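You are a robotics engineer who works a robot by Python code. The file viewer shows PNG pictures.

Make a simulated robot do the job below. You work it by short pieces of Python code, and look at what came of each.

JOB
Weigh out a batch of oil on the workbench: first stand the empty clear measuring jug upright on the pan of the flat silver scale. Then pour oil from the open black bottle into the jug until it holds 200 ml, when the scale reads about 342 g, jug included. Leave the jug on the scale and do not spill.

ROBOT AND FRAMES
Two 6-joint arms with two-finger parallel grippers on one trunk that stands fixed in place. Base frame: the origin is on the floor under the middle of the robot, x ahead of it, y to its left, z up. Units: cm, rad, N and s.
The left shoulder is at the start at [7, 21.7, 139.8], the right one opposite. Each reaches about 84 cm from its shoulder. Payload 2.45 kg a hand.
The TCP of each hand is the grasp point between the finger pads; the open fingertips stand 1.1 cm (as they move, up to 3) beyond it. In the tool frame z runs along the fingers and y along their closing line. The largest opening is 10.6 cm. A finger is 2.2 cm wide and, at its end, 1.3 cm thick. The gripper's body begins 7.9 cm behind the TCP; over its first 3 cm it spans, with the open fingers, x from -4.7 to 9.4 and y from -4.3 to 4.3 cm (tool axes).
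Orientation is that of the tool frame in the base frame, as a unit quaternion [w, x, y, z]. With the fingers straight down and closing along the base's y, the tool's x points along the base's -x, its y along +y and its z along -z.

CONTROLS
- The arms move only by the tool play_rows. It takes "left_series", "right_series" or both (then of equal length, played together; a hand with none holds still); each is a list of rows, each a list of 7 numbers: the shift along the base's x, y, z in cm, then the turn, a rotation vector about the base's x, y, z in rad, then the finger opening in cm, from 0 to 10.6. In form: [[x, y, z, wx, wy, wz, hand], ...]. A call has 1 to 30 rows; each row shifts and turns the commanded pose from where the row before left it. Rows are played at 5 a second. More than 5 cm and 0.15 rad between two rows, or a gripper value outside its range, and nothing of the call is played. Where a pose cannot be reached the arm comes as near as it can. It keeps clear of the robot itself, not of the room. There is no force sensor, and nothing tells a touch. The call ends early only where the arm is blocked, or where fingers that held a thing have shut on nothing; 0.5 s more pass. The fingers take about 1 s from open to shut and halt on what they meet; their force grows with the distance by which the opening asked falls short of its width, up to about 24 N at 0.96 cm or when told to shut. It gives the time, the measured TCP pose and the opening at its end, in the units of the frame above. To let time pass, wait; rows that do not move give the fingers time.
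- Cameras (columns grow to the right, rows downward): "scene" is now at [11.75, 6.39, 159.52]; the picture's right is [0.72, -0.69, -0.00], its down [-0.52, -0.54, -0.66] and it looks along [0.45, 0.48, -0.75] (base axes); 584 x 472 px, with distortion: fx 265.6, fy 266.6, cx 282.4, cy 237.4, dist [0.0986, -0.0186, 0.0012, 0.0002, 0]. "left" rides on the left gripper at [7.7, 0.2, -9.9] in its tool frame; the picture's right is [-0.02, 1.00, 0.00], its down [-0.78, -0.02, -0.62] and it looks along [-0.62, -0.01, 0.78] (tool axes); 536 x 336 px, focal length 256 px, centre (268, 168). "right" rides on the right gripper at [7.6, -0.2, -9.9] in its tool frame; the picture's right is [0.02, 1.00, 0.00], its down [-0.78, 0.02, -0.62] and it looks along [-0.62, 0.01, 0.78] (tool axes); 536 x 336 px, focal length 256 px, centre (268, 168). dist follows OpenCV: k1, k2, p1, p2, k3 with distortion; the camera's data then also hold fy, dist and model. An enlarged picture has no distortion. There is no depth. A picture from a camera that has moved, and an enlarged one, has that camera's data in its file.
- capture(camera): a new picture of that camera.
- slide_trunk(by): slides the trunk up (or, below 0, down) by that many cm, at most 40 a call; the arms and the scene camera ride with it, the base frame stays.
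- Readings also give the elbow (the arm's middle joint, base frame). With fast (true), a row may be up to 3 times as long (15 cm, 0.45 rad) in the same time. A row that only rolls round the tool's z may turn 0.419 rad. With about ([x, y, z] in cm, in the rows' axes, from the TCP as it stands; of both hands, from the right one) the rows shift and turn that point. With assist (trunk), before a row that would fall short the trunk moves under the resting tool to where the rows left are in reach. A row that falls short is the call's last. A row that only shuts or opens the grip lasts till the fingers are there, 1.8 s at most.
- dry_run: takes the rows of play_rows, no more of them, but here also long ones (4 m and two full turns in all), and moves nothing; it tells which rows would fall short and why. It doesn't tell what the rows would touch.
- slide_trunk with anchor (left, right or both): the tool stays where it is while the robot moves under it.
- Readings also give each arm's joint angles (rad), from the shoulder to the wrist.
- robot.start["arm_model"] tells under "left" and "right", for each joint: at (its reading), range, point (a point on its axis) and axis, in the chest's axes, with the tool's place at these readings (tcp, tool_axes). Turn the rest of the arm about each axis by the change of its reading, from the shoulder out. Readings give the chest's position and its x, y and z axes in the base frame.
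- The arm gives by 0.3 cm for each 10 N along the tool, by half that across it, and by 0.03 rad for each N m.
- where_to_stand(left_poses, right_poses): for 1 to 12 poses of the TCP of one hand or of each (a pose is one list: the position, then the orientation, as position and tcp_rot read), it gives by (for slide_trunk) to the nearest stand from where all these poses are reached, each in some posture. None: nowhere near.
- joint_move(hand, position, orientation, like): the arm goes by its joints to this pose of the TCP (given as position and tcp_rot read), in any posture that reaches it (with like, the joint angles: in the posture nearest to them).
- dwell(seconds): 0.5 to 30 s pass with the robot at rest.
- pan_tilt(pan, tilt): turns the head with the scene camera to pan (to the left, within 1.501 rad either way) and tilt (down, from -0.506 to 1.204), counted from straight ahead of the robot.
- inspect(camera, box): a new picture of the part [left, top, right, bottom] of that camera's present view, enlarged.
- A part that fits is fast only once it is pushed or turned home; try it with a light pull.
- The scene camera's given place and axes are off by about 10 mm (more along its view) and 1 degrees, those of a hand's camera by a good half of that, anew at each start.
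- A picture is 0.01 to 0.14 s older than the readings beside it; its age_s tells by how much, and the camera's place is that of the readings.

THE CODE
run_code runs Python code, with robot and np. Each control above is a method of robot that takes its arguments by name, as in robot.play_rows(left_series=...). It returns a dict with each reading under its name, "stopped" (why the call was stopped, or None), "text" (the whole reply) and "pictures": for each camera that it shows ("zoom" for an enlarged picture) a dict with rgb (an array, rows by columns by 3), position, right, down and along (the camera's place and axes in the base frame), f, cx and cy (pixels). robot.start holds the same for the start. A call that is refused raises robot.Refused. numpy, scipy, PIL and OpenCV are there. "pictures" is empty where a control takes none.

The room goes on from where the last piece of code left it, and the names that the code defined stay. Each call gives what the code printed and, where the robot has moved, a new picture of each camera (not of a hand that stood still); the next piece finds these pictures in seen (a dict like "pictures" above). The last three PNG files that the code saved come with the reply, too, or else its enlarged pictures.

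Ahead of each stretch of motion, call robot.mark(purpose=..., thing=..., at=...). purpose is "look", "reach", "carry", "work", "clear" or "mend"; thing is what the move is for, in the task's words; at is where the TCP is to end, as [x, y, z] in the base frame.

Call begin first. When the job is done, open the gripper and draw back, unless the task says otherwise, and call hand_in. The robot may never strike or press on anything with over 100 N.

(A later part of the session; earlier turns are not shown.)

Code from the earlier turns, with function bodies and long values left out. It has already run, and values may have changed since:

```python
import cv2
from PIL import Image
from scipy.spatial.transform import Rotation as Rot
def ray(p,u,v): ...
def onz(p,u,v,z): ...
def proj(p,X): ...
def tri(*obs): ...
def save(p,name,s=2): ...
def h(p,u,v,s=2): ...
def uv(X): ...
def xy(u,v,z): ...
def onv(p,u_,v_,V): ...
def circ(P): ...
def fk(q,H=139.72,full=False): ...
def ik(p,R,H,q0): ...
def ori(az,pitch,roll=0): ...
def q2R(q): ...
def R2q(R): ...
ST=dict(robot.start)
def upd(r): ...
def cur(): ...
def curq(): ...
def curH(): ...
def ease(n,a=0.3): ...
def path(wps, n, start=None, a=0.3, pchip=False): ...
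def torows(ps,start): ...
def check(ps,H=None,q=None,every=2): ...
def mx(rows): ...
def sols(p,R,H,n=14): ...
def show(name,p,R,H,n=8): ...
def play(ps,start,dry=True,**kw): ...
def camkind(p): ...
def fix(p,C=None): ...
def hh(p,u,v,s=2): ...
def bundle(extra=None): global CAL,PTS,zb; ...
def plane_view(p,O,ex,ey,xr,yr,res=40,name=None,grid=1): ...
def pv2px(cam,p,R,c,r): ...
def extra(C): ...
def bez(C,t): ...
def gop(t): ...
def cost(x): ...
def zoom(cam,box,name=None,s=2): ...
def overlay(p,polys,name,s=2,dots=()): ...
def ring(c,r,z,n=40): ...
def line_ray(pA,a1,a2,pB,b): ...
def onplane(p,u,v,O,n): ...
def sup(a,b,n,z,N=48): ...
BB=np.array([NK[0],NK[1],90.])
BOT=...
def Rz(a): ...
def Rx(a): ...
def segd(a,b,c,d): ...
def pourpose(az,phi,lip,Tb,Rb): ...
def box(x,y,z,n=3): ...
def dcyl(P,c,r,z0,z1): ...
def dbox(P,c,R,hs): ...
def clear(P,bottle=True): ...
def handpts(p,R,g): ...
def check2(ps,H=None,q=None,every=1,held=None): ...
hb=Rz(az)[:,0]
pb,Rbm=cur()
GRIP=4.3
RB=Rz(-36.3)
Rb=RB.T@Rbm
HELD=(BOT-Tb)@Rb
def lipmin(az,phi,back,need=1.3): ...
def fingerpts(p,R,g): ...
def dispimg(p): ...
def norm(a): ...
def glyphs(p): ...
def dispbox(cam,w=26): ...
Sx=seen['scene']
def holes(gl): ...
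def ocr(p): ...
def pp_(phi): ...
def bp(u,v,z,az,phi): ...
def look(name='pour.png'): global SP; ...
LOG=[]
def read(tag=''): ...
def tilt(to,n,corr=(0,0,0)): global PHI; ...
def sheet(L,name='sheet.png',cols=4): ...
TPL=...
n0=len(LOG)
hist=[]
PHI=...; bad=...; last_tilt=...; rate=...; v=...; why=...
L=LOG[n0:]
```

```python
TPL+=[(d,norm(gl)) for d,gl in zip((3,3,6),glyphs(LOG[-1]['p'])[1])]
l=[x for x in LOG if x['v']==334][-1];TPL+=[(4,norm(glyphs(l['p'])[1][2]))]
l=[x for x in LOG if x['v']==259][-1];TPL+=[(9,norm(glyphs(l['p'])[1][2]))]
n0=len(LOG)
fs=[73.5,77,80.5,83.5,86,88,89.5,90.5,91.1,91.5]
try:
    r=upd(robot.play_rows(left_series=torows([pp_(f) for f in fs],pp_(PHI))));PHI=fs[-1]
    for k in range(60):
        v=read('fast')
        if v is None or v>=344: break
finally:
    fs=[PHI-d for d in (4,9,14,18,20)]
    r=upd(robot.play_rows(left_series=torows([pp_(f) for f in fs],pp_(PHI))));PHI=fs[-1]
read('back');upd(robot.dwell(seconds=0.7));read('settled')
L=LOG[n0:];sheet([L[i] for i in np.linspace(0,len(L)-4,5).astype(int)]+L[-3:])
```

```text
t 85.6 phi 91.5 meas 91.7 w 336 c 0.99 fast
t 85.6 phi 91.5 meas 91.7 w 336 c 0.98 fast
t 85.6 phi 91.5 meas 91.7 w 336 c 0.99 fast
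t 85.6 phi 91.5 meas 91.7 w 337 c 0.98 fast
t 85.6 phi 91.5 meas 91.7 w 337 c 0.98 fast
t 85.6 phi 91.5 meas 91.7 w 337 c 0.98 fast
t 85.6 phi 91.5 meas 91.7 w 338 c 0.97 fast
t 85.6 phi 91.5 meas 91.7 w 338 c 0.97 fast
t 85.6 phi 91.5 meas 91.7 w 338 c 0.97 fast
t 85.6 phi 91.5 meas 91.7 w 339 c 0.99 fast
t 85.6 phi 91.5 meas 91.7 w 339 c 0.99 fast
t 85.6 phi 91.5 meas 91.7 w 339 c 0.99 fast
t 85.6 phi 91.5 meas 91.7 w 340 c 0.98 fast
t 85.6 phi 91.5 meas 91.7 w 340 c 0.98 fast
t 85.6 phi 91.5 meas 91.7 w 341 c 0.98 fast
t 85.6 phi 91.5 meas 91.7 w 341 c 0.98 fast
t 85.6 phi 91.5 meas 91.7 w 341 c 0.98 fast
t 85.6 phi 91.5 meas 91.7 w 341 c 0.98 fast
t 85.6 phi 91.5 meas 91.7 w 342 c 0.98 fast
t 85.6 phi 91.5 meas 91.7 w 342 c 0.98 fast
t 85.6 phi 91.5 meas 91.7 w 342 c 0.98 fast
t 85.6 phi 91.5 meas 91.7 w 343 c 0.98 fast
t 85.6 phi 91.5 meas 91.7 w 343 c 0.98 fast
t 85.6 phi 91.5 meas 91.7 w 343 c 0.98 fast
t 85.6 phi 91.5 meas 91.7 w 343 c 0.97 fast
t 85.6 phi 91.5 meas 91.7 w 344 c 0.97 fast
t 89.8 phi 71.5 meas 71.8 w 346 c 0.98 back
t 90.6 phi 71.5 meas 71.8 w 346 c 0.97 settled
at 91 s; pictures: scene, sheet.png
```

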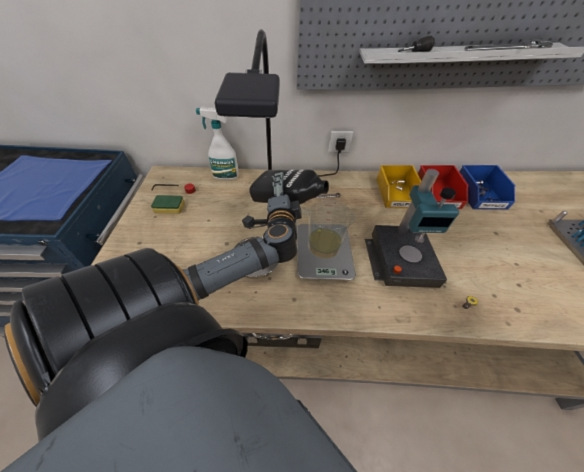

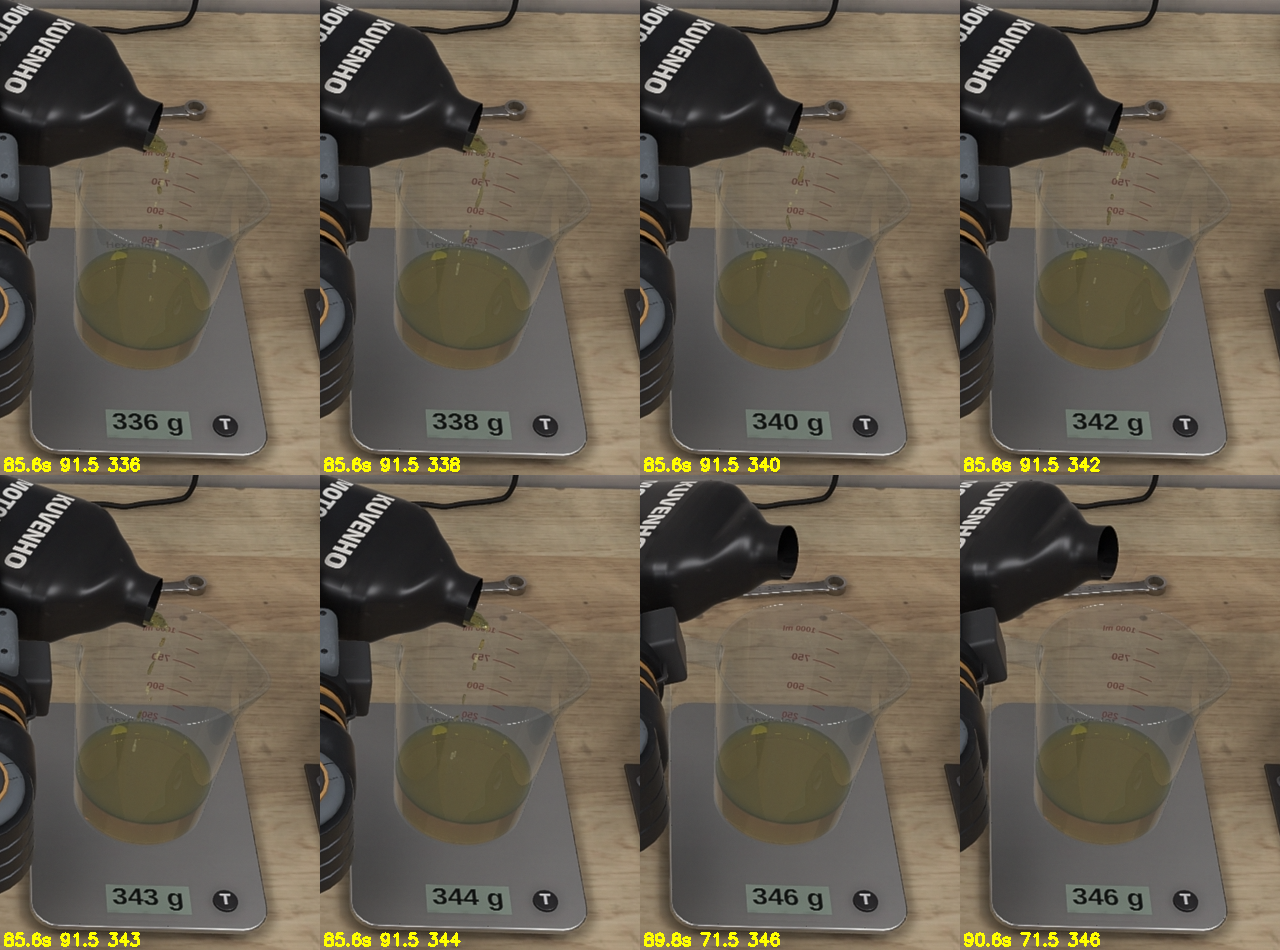

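```python
stL=(*cur(),GRIP)
PUT=pb+[-0.25,-0.25,0]
ps=path([(pp_(50)[0]+[0,0,1.0],pp_(50)[1],GRIP),bp(8.0,74.6,116,7,24),bp(12.2,79.7,116.4,-16,7),(PUT+[0,0,16.6],Rbm,GRIP)],26,stL,a=0.3,pchip=True)
q=check2(ps,held=HELD,every=2);print(mx(torows(ps,stL)))
ok=min(min(clear(np.vstack([handpts(p,R,5.8),p+HELD@R.T]),False).values()) for p,R,g in ps);print(ok)
if ok>=1.2:
    robot.mark(purpose='carry',thing='open black bottle',at=PUT.round(1).tolist())
    r=play(ps,stL)
    p,R=cur();c=proj(fix(SP),p)[0]
    A9=zoom('scene',[c[0]-50,c[1]-62,c[0]+60,c[1]+45])
    overlay(A9,[p+HELD[-96:]@R.T,p+HELD[:96]@R.T],'a9.png')
```

```text
0 [  1.5  69.9 110.7] q [-0.27  0.68  2.03 -0.71 -1.1   0.12] e 0.0 g 4.3 {'jug': 3.7, 'hdl': 1.5}
2 [  1.7  69.8 110.9] q [-0.27  0.72  2.05 -0.64 -1.12  0.18] e 0.0 g 4.3 {'jug': 4.4, 'hdl': 1.7}
4 [  1.9  69.7 111.4] q [-0.28  0.8   2.09 -0.51 -1.16  0.3 ] e 0.0 g 4.3 {'jug': 4.6, 'hdl': 2.1}
6 [  2.4  69.8 112.3] q [-0.29  0.95  2.12 -0.32 -1.19  0.47] e 0.0 g 4.3 {'jug': 4.7, 'hdl': 2.6}
8 [  3.8  70.8 113.6] q [-0.28  1.15  2.12 -0.11 -1.14  0.66] e 0.0 g 4.3 {'hdl': 3.8}
10 [  6.   72.7 115.1] q [-0.24  1.27  2.06  0.07 -0.97  0.76] e 0.0 g 4.3 {'hdl': 3.2}
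12 [  8.   74.6 116. ] q [-0.16  1.27  1.97  0.24 -0.78  0.7 ] e 0.0 g 4.3 {'hdl': 3.6, 'lamp': 4.9}
14 [  9.6  76.3 116.2] q [-0.07  1.21  1.84  0.54 -0.62  0.42] e 0.0 g 4.3 {'lamp': 4.3}
16 [ 11.1  78.1 116.4] q [ 0.09  1.1   1.66  1.04 -0.6  -0.15] e 0.0 g 4.3 {'lamp': 3.9}
18 [ 12.3  79.8 116.4] q [ 0.29  0.97  1.44  1.4  -0.75 -0.64] e 0.0 g 4.3 {'lamp': 3.8}
20 [ 12.9  81.4 116.1] q [ 0.5   0.87  1.17  1.54 -0.98 -0.95] e 0.0 g 4.3 {}
22 [ 13.2  82.7 115.7] q [ 0.73  0.79  0.86  1.54 -1.19 -1.18] e 0.0 g 4.3 {}
24 [ 13.2  83.4 115.4] q [ 0.92  0.74  0.6   1.48 -1.3  -1.34] e 0.0 g 4.3 {}
25 [ 13.2  83.5 115.4] q [ 0.95  0.74  0.55  1.47 -1.31 -1.36] e 0.0 g 4.3 {}
(np.float64(1.67), np.float64(0.09))
1.6
stopped None t 97.2 pos [ 68.53  49.82 115.46] err [0.18 0.14 0.07] rot err [-0.001  0.    -0.003] grip 5.71 q [ 0.942  0.74   0.562  1.475 -1.311 -1.367]
at 97 s; pictures: scene, left, a9.png
```

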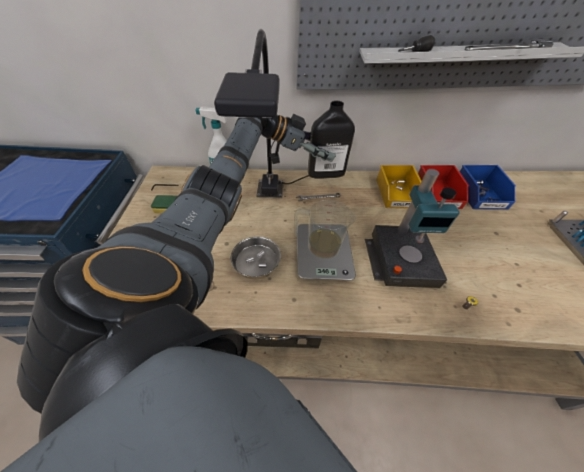

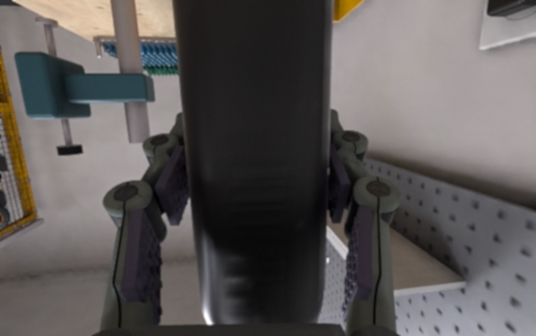

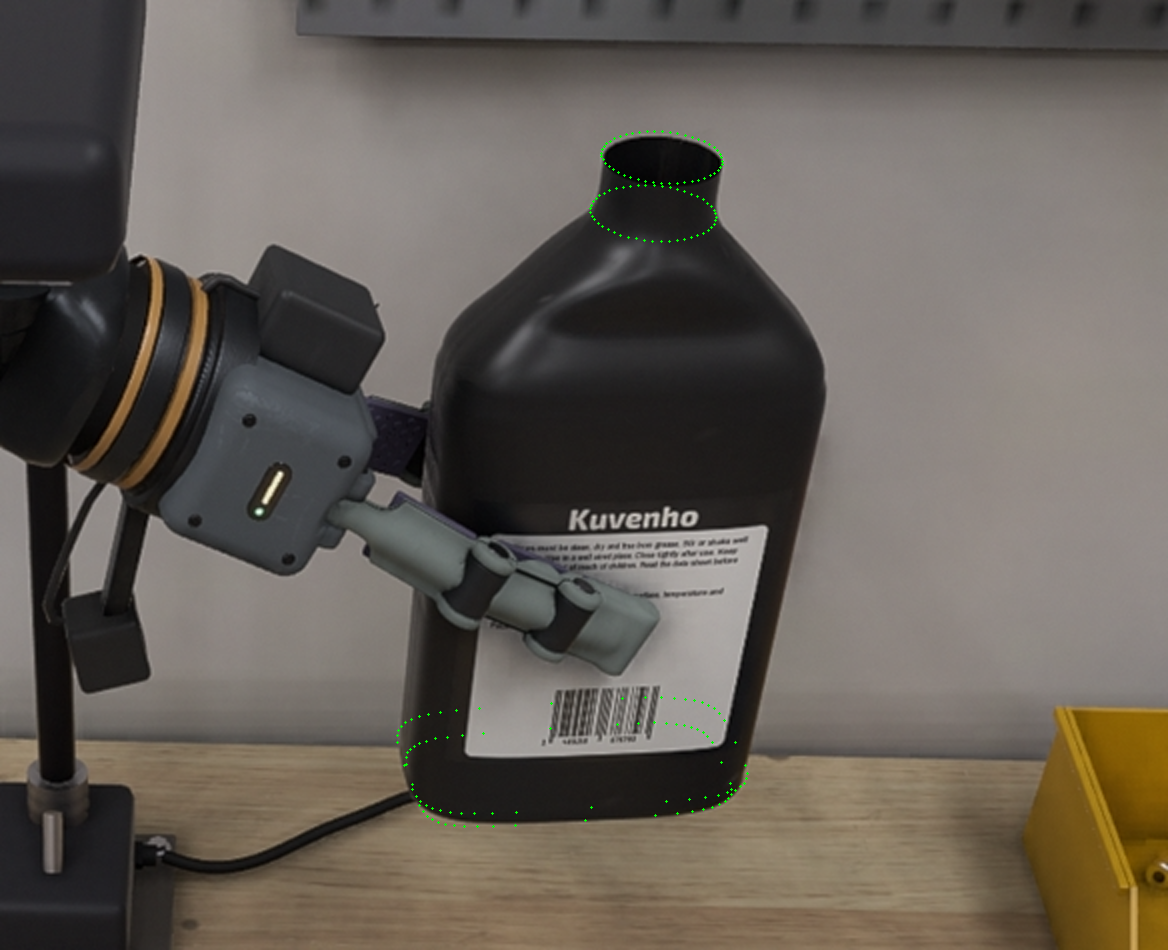

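```python
r=upd(robot.slide_trunk(by=-15.8));print(r['stopped'],cur()[0])
dz=cur()[0][2]-98.62
r=upd(robot.play_rows(left_series=[[0,0,-dz*k,0,0,0,GRIP] for k in (0.35,0.35,0.2,0.1)]));print(r['stopped'],cur()[0],Rot.from_matrix(cur()[1]@Rbm.T).as_rotvec(),curq())
A11=zoom('scene',[280,90,380,190])
overlay(A11,[BB+BOT[-96:]@RB.T,BB+BOT[:48]@RB.T],'a11.png')
p0,R_=cur();st=(p0,R_,9.5)
ps=path([(p0-5*hb+[0,0,1.2],R_,10.0),(p0-9*hb+[0,0,3.2],ori(-35,28),10.6),(xy(0.5,81.3,106),ori(-30,30),10.6)],12,st,a=0.35)
q=check2(ps);print(robot.dry_run(left_series=torows(ps,st))['text'])
```

```text
None [68.45 49.8  99.64]
None [68.42 49.79 98.92] [ 0.002 -0.003 -0.001] [ 0.951  0.731  0.531  1.475 -1.302 -1.395]
0 [12.9 83.5 99. ] q [ 0.96  0.74  0.52  1.47 -1.31 -1.4 ] e 0.0 g 9.5 {'bench': 4.5, 'bot': 0.8}
1 [12.  83.4 99.2] q [ 0.92  0.76  0.56  1.5  -1.32 -1.39] e 0.0 g 9.6 {'bench': 4.7, 'bot': 0.9}
2 [10.6 83.2 99.5] q [ 0.88  0.79  0.61  1.54 -1.33 -1.37] e 0.0 g 9.8 {'bot': 1.0}
3 [ 9.  82.9 99.9] q [ 0.83  0.83  0.66  1.59 -1.34 -1.35] e 0.0 g 9.9 {'bot': 1.0}
4 [  7.4  82.7 100.4] q [ 0.78  0.87  0.71  1.64 -1.35 -1.33] e 0.0 g 10.1 {'bot': 1.5}
5 [  5.8  82.5 101.2] q [ 0.73  0.92  0.76  1.68 -1.35 -1.3 ] e 0.0 g 10.4 {'bot': 3.0}
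6 [  4.4  82.2 102.1] q [ 0.68  0.97  0.82  1.72 -1.34 -1.26] e 0.0 g 10.6 {'bot': 4.5}
7 [  3.1  82.  103.1] q [ 0.62  1.02  0.88  1.77 -1.32 -1.21] e 0.0 g 10.6 {}
8 [  2.   81.7 104.2] q [ 0.56  1.08  0.95  1.83 -1.29 -1.16] e 0.0 g 10.6 {}
9 [  1.2  81.5 105.1] q [ 0.5   1.13  1.01  1.88 -1.25 -1.12] e 0.0 g 10.6 {}
10 [  0.7  81.4 105.8] q [ 0.46  1.17  1.04  1.92 -1.23 -1.1 ] e 0.0 g 10.6 {}
11 [  0.5  81.3 106. ] q [ 0.44  1.19  1.05  1.93 -1.22 -1.09] e 0.0 g 10.6 {}
every row is in reach
at 101 s; pictures: scene, right, left, a11.png
```

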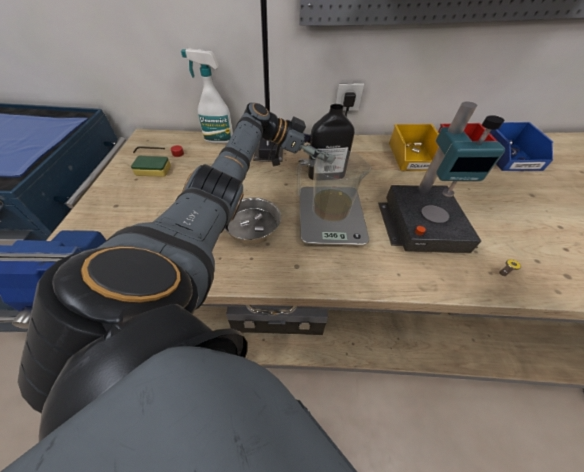

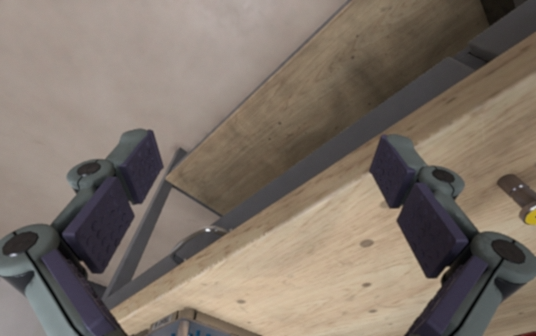

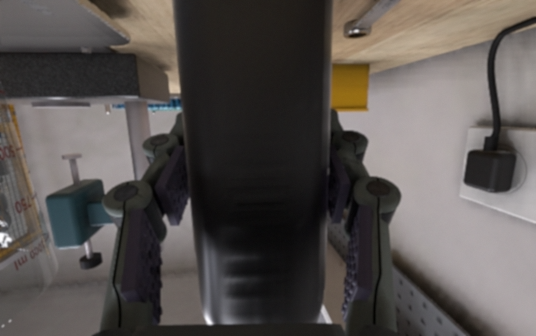

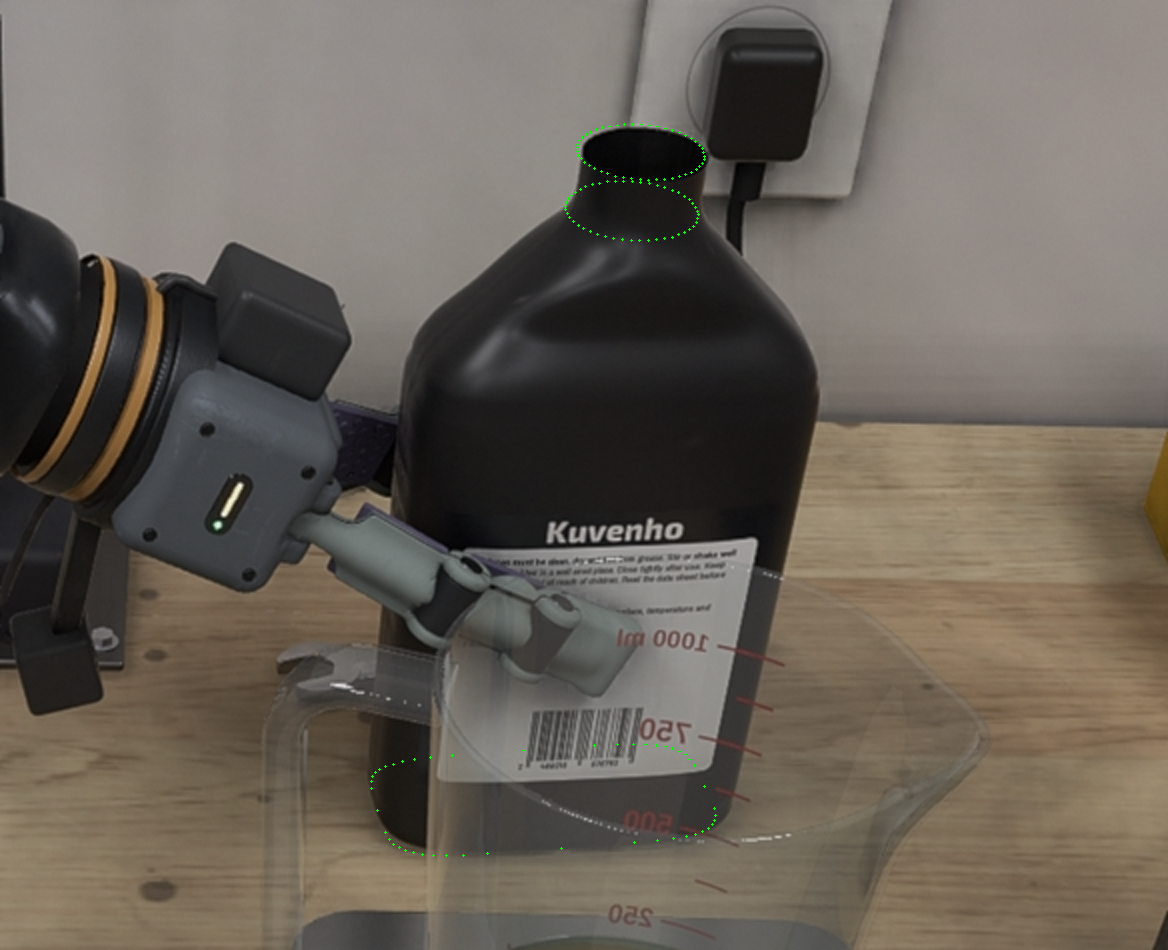

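```python
END=xy(-2.5,81.5,110.5)
ps=path([(p0-5*hb+[0,0,1.2],R_,10.0),(p0-9*hb+[0,0,3.5],ori(-35,28),10.6),(END,ori(-32,30),10.6)],13,st,a=0.35)
q=check2(ps,every=3);t=robot.dry_run(left_series=torows(ps,st))['text'];print(t)
if 'fall short' not in t:
    robot.mark(purpose='clear',thing='open black bottle',at=END.round(1).tolist())
    r=upd(robot.play_rows(left_series=[[0,0,0,0,0,0,9.5]]));print(r['left_gripper_width'])
    r=play(ps,st,dry=False)
    F1=zoom('scene',[215,90,405,260],'f1.png');print(ocr(zoom('scene',dispbox(Sx)))[:2])
    F2=zoom('scene',[285,160,385,255],'f2.png')
```

```text
0 [12.8 83.5 99. ] q [ 0.96  0.74  0.52  1.47 -1.31 -1.4 ] e 0.0 g 9.5 {'bench': 4.5, 'bot': 0.8}
3 [  8.4  82.9 100.1] q [ 0.81  0.85  0.68  1.61 -1.34 -1.34] e 0.0 g 10.0 {'bot': 1.1}
6 [  3.2  82.1 103.4] q [ 0.65  1.01  0.86  1.75 -1.34 -1.22] e 0.0 g 10.6 {}
9 [ -0.8  81.6 108. ] q [ 0.59  1.16  0.94  1.86 -1.36 -1.14] e 0.0 g 10.6 {}
12 [ -2.5  81.5 110.5] q [ 0.59  1.22  0.95  1.89 -1.39 -1.11] e 0.0 g 10.6 {}
every row is in reach
9.48
stopped None t 105.4 pos [ 55.98  59.21 110.1 ] err [ 0.12 -0.19 -0.4 ] rot err [-0.006  0.005 -0.   ] grip 10.54 q [ 0.56   1.227  0.97   1.918 -1.365 -1.101]
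(346, 0.98)
at 105 s; pictures: scene, left, f1.png, f2.png
```

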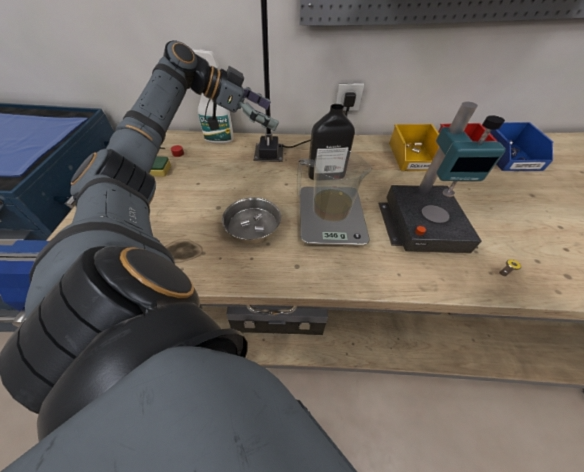

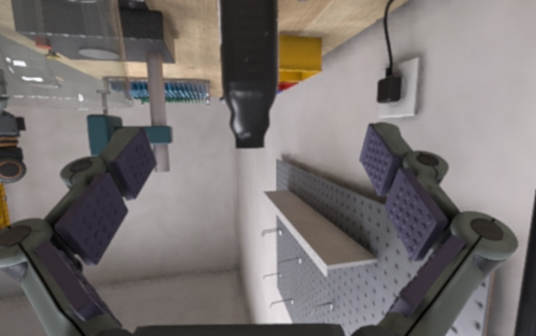

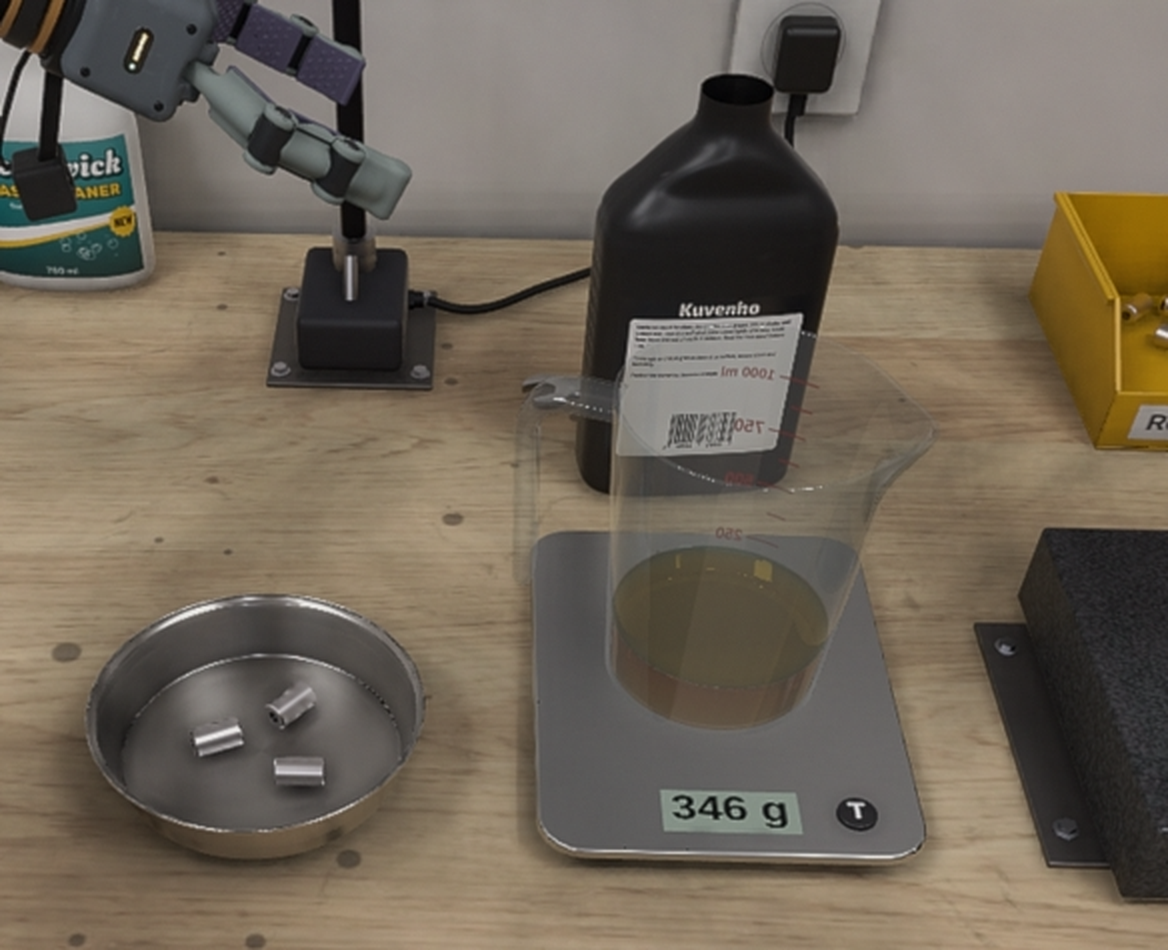

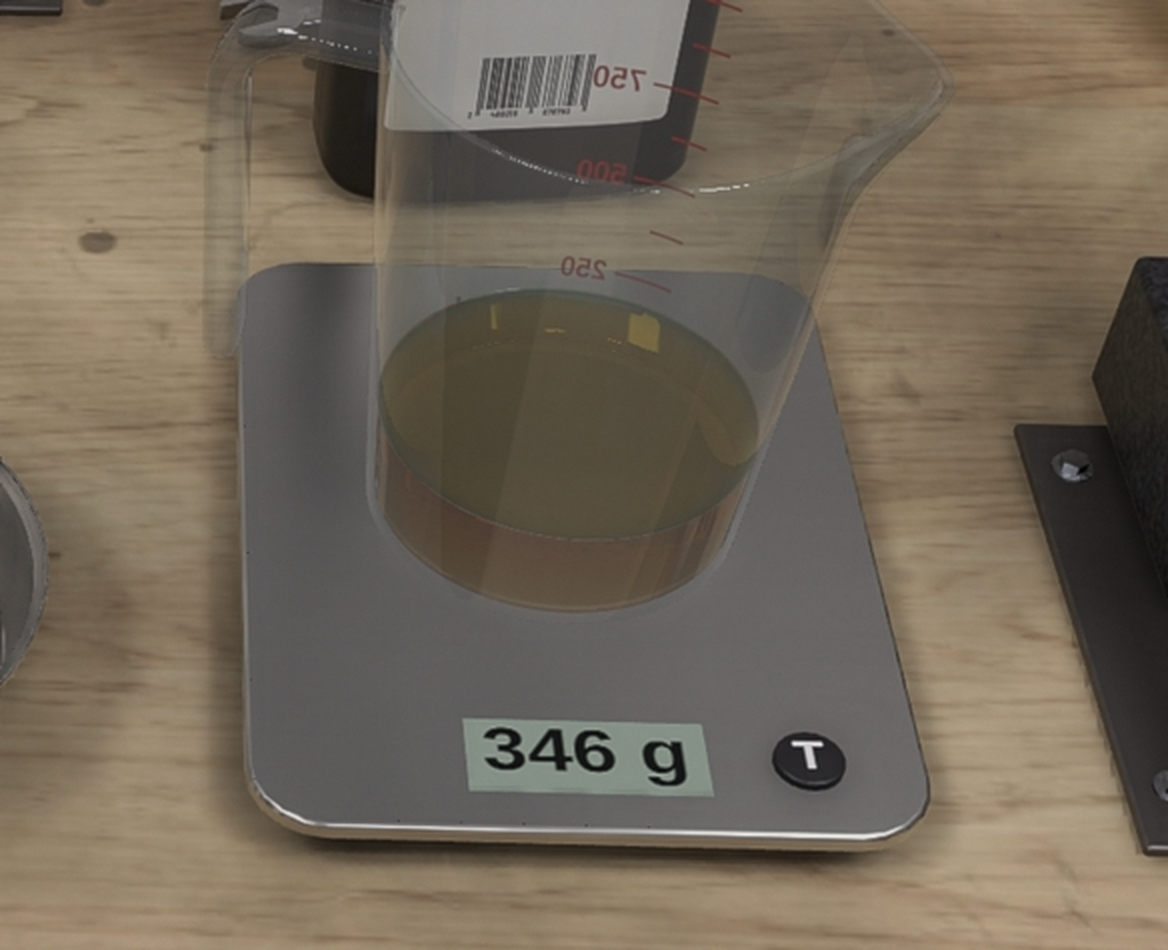

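Request:
hand_in()

```text
Handed in.
```

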